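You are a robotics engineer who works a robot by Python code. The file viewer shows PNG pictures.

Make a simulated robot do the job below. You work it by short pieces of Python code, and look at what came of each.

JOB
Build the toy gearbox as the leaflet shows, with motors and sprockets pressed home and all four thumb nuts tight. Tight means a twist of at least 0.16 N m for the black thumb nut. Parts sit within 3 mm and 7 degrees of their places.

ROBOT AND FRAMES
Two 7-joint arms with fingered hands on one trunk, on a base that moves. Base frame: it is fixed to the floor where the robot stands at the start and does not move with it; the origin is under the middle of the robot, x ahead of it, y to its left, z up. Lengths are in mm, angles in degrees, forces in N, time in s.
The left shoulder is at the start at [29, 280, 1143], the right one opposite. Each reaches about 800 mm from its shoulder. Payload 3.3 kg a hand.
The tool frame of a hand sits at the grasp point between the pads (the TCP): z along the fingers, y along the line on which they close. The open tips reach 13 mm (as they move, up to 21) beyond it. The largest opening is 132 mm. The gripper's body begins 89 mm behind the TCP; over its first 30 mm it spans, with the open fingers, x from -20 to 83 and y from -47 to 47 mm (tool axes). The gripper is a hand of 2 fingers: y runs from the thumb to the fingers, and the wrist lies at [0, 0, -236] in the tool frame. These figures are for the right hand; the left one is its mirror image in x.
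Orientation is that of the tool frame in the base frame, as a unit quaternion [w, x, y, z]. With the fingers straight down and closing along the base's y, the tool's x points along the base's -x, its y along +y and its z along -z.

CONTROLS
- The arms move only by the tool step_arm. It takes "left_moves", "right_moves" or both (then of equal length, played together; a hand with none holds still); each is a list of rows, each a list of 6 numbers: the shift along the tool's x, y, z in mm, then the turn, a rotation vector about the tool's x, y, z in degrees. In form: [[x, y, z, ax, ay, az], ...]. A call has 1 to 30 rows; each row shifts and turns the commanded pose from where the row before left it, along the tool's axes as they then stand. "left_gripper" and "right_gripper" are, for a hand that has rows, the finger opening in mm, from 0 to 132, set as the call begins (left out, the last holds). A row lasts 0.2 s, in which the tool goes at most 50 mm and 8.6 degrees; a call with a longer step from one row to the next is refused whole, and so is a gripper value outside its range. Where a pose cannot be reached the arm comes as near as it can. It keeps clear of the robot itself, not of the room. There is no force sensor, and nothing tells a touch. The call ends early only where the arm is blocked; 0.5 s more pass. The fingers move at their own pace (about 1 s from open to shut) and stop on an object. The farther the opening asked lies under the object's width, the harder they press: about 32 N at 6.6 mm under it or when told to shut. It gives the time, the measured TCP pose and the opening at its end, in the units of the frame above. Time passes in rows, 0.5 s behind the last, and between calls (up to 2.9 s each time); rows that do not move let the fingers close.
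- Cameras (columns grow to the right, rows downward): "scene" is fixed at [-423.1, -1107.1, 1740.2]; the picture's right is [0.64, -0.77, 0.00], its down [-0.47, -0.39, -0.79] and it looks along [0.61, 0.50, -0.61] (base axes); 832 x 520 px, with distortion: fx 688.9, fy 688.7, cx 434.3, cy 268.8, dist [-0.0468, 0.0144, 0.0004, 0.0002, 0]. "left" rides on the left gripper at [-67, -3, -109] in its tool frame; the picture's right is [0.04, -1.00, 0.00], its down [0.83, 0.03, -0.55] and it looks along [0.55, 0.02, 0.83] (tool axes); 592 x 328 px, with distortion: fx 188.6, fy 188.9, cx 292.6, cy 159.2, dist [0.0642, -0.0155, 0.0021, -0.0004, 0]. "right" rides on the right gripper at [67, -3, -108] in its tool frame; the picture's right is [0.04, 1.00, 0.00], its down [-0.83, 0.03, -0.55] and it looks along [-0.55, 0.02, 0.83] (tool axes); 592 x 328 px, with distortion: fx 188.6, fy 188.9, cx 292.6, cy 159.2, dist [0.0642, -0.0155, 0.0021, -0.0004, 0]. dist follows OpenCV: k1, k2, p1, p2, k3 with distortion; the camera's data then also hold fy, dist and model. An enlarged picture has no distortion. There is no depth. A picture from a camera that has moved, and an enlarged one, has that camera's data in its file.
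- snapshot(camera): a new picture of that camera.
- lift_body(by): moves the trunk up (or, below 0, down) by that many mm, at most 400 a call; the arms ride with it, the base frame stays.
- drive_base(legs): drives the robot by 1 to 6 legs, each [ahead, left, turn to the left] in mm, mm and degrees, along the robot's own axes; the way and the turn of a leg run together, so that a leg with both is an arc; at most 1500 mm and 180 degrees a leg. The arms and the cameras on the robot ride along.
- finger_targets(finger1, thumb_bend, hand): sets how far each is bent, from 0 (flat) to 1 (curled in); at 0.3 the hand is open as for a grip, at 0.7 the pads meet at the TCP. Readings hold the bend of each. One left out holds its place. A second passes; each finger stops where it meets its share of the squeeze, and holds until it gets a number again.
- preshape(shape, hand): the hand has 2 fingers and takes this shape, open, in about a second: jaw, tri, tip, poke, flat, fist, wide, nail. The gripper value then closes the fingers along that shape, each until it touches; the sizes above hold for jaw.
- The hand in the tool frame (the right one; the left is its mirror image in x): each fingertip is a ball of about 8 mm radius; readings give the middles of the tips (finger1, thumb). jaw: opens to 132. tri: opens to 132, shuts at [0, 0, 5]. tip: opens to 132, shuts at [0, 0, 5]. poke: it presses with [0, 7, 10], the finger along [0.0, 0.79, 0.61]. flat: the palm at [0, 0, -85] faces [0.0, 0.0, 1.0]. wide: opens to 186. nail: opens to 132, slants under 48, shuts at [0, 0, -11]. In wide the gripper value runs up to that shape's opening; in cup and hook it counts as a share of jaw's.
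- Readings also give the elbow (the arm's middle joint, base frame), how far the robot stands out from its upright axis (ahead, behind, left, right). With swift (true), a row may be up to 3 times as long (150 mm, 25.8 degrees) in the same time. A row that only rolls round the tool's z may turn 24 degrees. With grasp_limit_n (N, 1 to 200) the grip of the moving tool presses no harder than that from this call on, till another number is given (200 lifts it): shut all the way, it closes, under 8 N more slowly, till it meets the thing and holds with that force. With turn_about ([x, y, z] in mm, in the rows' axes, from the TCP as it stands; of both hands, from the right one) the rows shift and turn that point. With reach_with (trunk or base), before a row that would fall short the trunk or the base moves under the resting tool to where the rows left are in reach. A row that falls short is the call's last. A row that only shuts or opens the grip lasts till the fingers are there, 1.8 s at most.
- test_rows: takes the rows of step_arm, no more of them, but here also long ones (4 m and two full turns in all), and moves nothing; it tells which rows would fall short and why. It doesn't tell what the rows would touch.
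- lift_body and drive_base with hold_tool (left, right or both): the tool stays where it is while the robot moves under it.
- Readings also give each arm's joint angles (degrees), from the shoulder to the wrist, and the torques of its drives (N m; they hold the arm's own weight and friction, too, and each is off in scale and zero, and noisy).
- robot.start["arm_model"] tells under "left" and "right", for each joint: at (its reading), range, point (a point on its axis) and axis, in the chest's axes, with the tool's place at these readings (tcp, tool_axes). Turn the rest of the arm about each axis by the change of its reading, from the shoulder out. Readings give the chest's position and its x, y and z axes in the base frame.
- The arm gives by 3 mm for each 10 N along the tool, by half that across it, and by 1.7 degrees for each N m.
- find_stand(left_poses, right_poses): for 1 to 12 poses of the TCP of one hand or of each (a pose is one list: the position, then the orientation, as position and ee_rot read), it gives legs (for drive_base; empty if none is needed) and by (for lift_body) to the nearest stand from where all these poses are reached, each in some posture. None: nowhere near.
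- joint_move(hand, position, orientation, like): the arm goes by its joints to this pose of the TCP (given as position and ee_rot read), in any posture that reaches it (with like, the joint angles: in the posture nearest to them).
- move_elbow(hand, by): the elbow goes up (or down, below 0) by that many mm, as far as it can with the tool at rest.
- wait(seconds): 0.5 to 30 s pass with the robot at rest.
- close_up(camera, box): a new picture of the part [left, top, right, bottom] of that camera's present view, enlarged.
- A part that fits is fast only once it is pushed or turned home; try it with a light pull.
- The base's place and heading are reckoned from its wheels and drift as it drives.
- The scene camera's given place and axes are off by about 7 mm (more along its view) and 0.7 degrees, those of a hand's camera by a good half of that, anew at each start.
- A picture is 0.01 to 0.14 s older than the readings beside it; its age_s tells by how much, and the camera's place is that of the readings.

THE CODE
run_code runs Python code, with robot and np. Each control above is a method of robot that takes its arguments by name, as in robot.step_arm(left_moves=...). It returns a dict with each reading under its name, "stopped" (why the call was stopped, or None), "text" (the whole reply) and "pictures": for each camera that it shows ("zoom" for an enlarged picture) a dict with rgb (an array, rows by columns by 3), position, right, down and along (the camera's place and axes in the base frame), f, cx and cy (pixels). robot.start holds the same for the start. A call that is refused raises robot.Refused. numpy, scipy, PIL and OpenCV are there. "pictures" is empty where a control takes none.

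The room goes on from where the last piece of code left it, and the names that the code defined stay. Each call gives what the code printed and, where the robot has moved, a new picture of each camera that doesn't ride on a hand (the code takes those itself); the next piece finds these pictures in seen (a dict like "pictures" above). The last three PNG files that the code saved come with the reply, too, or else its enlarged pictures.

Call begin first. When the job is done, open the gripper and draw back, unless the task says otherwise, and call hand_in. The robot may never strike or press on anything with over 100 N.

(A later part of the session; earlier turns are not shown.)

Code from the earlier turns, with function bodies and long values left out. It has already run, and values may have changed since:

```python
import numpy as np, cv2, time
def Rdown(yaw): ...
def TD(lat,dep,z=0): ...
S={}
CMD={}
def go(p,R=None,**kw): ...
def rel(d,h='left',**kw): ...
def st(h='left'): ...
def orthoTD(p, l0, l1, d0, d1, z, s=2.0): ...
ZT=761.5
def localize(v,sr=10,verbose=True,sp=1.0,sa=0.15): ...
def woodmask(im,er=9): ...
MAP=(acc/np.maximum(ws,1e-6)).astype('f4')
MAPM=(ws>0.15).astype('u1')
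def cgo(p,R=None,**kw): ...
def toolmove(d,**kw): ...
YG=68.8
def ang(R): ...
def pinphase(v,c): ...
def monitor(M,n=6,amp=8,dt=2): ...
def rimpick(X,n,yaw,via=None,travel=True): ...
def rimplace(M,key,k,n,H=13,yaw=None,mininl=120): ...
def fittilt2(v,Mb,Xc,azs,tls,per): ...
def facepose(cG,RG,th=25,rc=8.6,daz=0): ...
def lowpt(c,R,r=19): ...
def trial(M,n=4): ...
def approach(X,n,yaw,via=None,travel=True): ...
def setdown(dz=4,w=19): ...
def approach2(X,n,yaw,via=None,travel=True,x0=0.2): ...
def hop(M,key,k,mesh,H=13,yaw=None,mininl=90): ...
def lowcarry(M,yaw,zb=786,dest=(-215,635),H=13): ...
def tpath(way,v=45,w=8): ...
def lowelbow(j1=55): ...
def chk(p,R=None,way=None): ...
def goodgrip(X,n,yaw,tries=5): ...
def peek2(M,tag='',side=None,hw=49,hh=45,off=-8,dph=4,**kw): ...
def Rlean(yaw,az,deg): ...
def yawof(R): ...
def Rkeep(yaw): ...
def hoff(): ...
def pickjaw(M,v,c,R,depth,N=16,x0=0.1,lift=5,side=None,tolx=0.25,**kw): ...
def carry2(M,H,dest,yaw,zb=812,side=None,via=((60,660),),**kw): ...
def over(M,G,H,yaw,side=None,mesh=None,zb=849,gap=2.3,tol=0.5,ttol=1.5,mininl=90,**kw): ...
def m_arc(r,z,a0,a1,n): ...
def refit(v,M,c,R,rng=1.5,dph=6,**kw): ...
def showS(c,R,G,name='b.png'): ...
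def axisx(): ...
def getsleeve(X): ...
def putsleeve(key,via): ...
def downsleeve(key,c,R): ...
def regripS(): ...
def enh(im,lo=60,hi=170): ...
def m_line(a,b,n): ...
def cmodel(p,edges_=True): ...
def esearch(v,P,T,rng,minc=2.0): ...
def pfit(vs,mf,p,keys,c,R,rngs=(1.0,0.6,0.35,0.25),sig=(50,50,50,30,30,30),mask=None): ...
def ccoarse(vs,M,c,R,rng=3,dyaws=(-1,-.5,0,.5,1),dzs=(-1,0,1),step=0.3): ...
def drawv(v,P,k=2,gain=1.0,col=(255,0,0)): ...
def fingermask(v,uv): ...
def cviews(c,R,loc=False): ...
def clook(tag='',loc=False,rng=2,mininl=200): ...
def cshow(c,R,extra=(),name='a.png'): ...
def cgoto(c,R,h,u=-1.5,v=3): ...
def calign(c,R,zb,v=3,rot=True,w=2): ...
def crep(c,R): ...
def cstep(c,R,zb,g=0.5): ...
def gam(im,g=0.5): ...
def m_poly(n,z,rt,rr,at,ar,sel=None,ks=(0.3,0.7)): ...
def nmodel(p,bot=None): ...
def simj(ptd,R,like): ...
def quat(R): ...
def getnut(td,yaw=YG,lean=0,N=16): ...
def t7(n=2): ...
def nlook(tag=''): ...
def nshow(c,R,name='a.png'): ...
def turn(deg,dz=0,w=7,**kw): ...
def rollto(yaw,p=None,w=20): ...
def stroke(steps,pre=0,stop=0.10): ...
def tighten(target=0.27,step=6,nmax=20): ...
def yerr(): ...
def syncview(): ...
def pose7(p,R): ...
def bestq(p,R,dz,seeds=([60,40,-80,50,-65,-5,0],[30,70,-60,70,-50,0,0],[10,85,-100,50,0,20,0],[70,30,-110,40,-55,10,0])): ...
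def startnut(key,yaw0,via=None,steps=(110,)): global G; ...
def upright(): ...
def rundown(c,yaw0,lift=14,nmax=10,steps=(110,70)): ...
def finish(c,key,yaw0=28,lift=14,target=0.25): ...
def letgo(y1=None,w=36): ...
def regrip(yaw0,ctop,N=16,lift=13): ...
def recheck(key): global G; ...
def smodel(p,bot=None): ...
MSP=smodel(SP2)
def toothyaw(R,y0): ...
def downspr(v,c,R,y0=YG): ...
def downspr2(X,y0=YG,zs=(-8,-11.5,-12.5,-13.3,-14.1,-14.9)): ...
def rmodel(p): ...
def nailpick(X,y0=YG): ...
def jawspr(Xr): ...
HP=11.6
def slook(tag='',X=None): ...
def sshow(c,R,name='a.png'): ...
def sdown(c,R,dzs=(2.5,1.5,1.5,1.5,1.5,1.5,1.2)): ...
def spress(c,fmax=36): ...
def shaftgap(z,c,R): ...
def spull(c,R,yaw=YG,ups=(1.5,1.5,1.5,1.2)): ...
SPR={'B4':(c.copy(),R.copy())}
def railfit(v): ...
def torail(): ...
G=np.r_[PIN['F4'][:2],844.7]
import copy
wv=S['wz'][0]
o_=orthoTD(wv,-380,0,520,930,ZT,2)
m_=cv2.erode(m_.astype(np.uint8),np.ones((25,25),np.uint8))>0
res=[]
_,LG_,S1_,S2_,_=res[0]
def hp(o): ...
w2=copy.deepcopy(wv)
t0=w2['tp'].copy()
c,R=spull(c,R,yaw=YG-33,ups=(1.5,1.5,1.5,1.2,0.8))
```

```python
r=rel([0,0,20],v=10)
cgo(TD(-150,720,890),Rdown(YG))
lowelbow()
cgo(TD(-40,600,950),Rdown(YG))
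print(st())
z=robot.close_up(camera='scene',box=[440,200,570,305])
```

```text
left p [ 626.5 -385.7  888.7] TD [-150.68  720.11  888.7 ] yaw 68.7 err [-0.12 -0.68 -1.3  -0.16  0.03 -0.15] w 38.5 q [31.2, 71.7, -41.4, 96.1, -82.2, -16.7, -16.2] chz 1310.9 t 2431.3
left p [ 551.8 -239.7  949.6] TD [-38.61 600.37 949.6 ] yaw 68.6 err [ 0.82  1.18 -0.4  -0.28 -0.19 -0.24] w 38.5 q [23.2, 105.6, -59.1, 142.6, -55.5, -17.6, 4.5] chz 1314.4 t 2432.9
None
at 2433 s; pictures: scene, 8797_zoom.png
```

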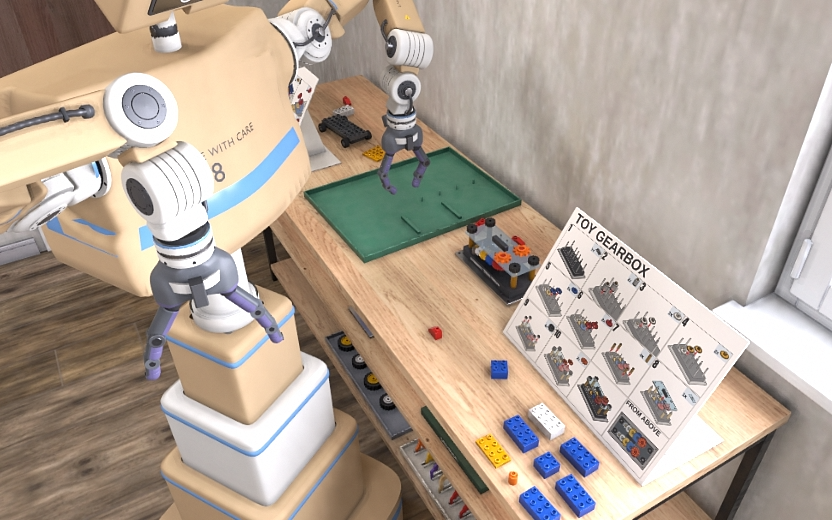

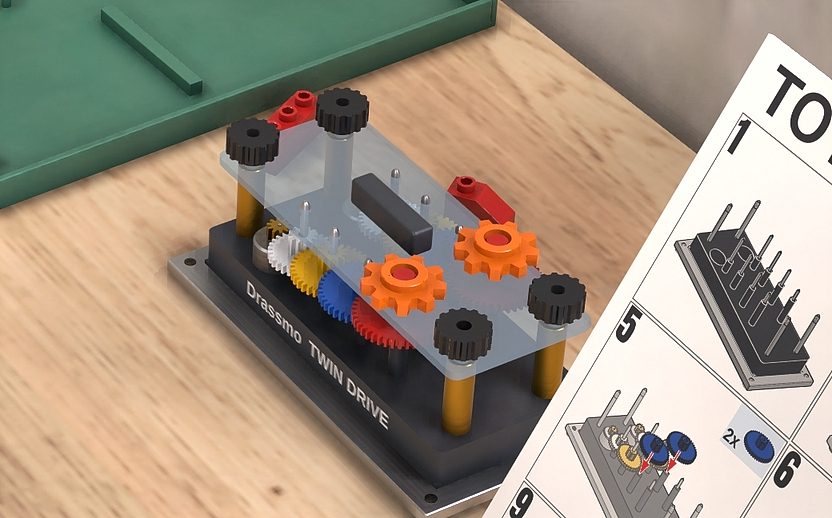

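```python
r=robot.step_arm(left_moves=[[0,0,-10,0,0,0]]*4+[[0,0,0,0,0,0]]*3,left_gripper=100)
print(r['text'][:900])
z=robot.close_up(camera='scene',box=[540,340,700,480])
z2=robot.close_up(camera='scene',box=[440,200,570,305])
```

```text
clock: 2433.8
left_position: [551.2, -240.5, 961.7]
left_ee_rot: [0.0, -0.564, 0.826, -0.001]
left_grip_width: 98.3
left_shape: jaw
left_bend: [0.4, 0.41]
left_fingertips: [[-0.1, 57.9, 5.3], [1.2, -58.2, 4.7]]
left_joint angles: [10.4, 111.3, -48.7, 144.3, -49.6, -15.1, 5.6]
left_joint torques: [2.0, 9.98, 1.89, 0.7, -0.06, -0.1, 0.09]
left_elbow: [640.0, -114.8, 1400.4]
left hand out of reach, approached as far as the arm can: row 2 (row 2: joint 4 at its end (1 is at the shoulder); short by 8.0 mm and 0.0 degrees)
right_position: [-133.6, -537.6, 1156.8]
right_ee_rot: [0.0, 0.851, 0.526, -0.001]
right_grip_width: 131.9
right_shape: jaw
right_bend: [0.3, 0.3]
right_fingertips: [[-0.5, 74.7, 5.8], [0.2, -73.4, 5.1]]
right_joint angles: [132.1, 44.1, -104.7, 128.3, -83.7, 32.2, 119.3]
right_joint torques: [9.89, -1.78, 4.73, -2.15, 0.09, 0.01, -0.03]
right_elbow: [-335.0, -470.8, 1454.8]
at 2434 s; pictures: scene, 8800_zoom.png, 8801_zoom.png
```

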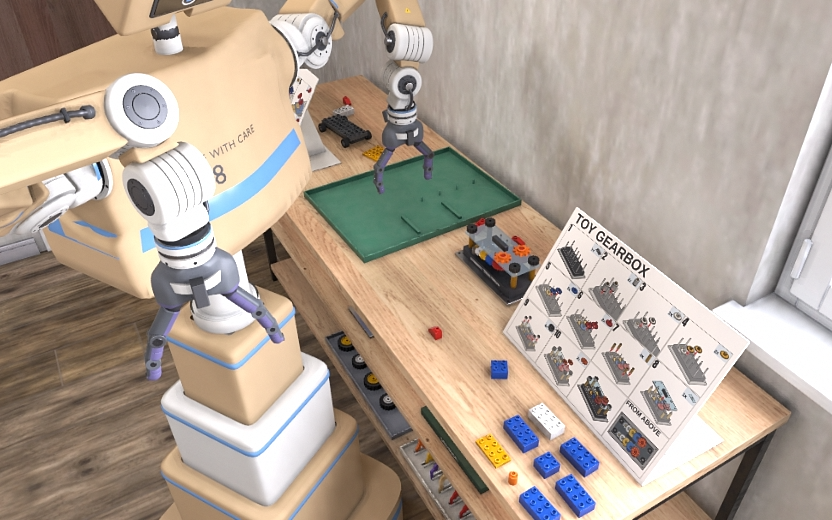

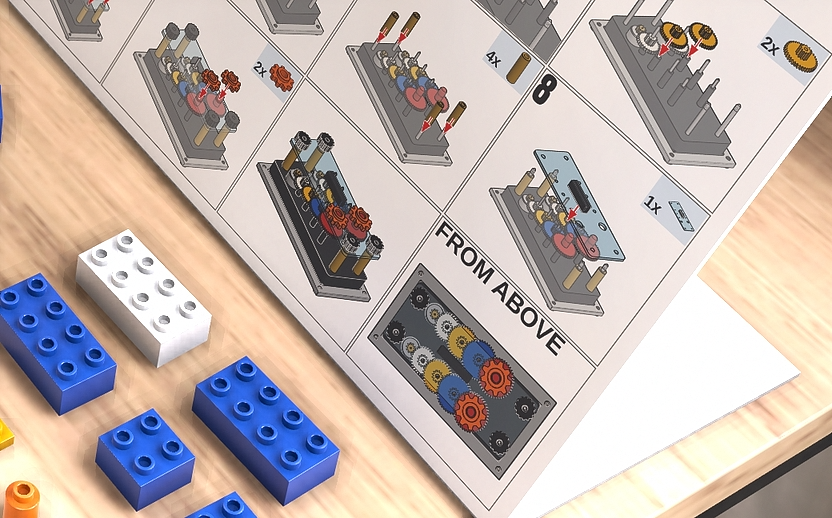

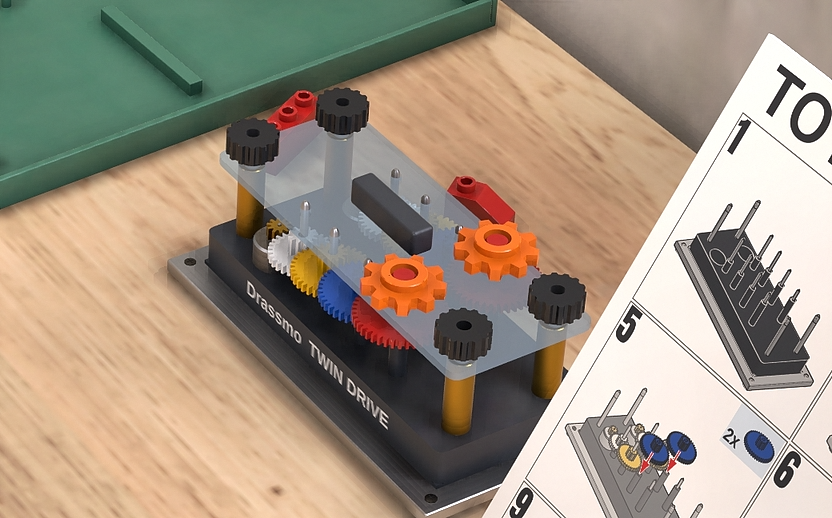

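Request:
hand_in()

```text
Handed in.
```

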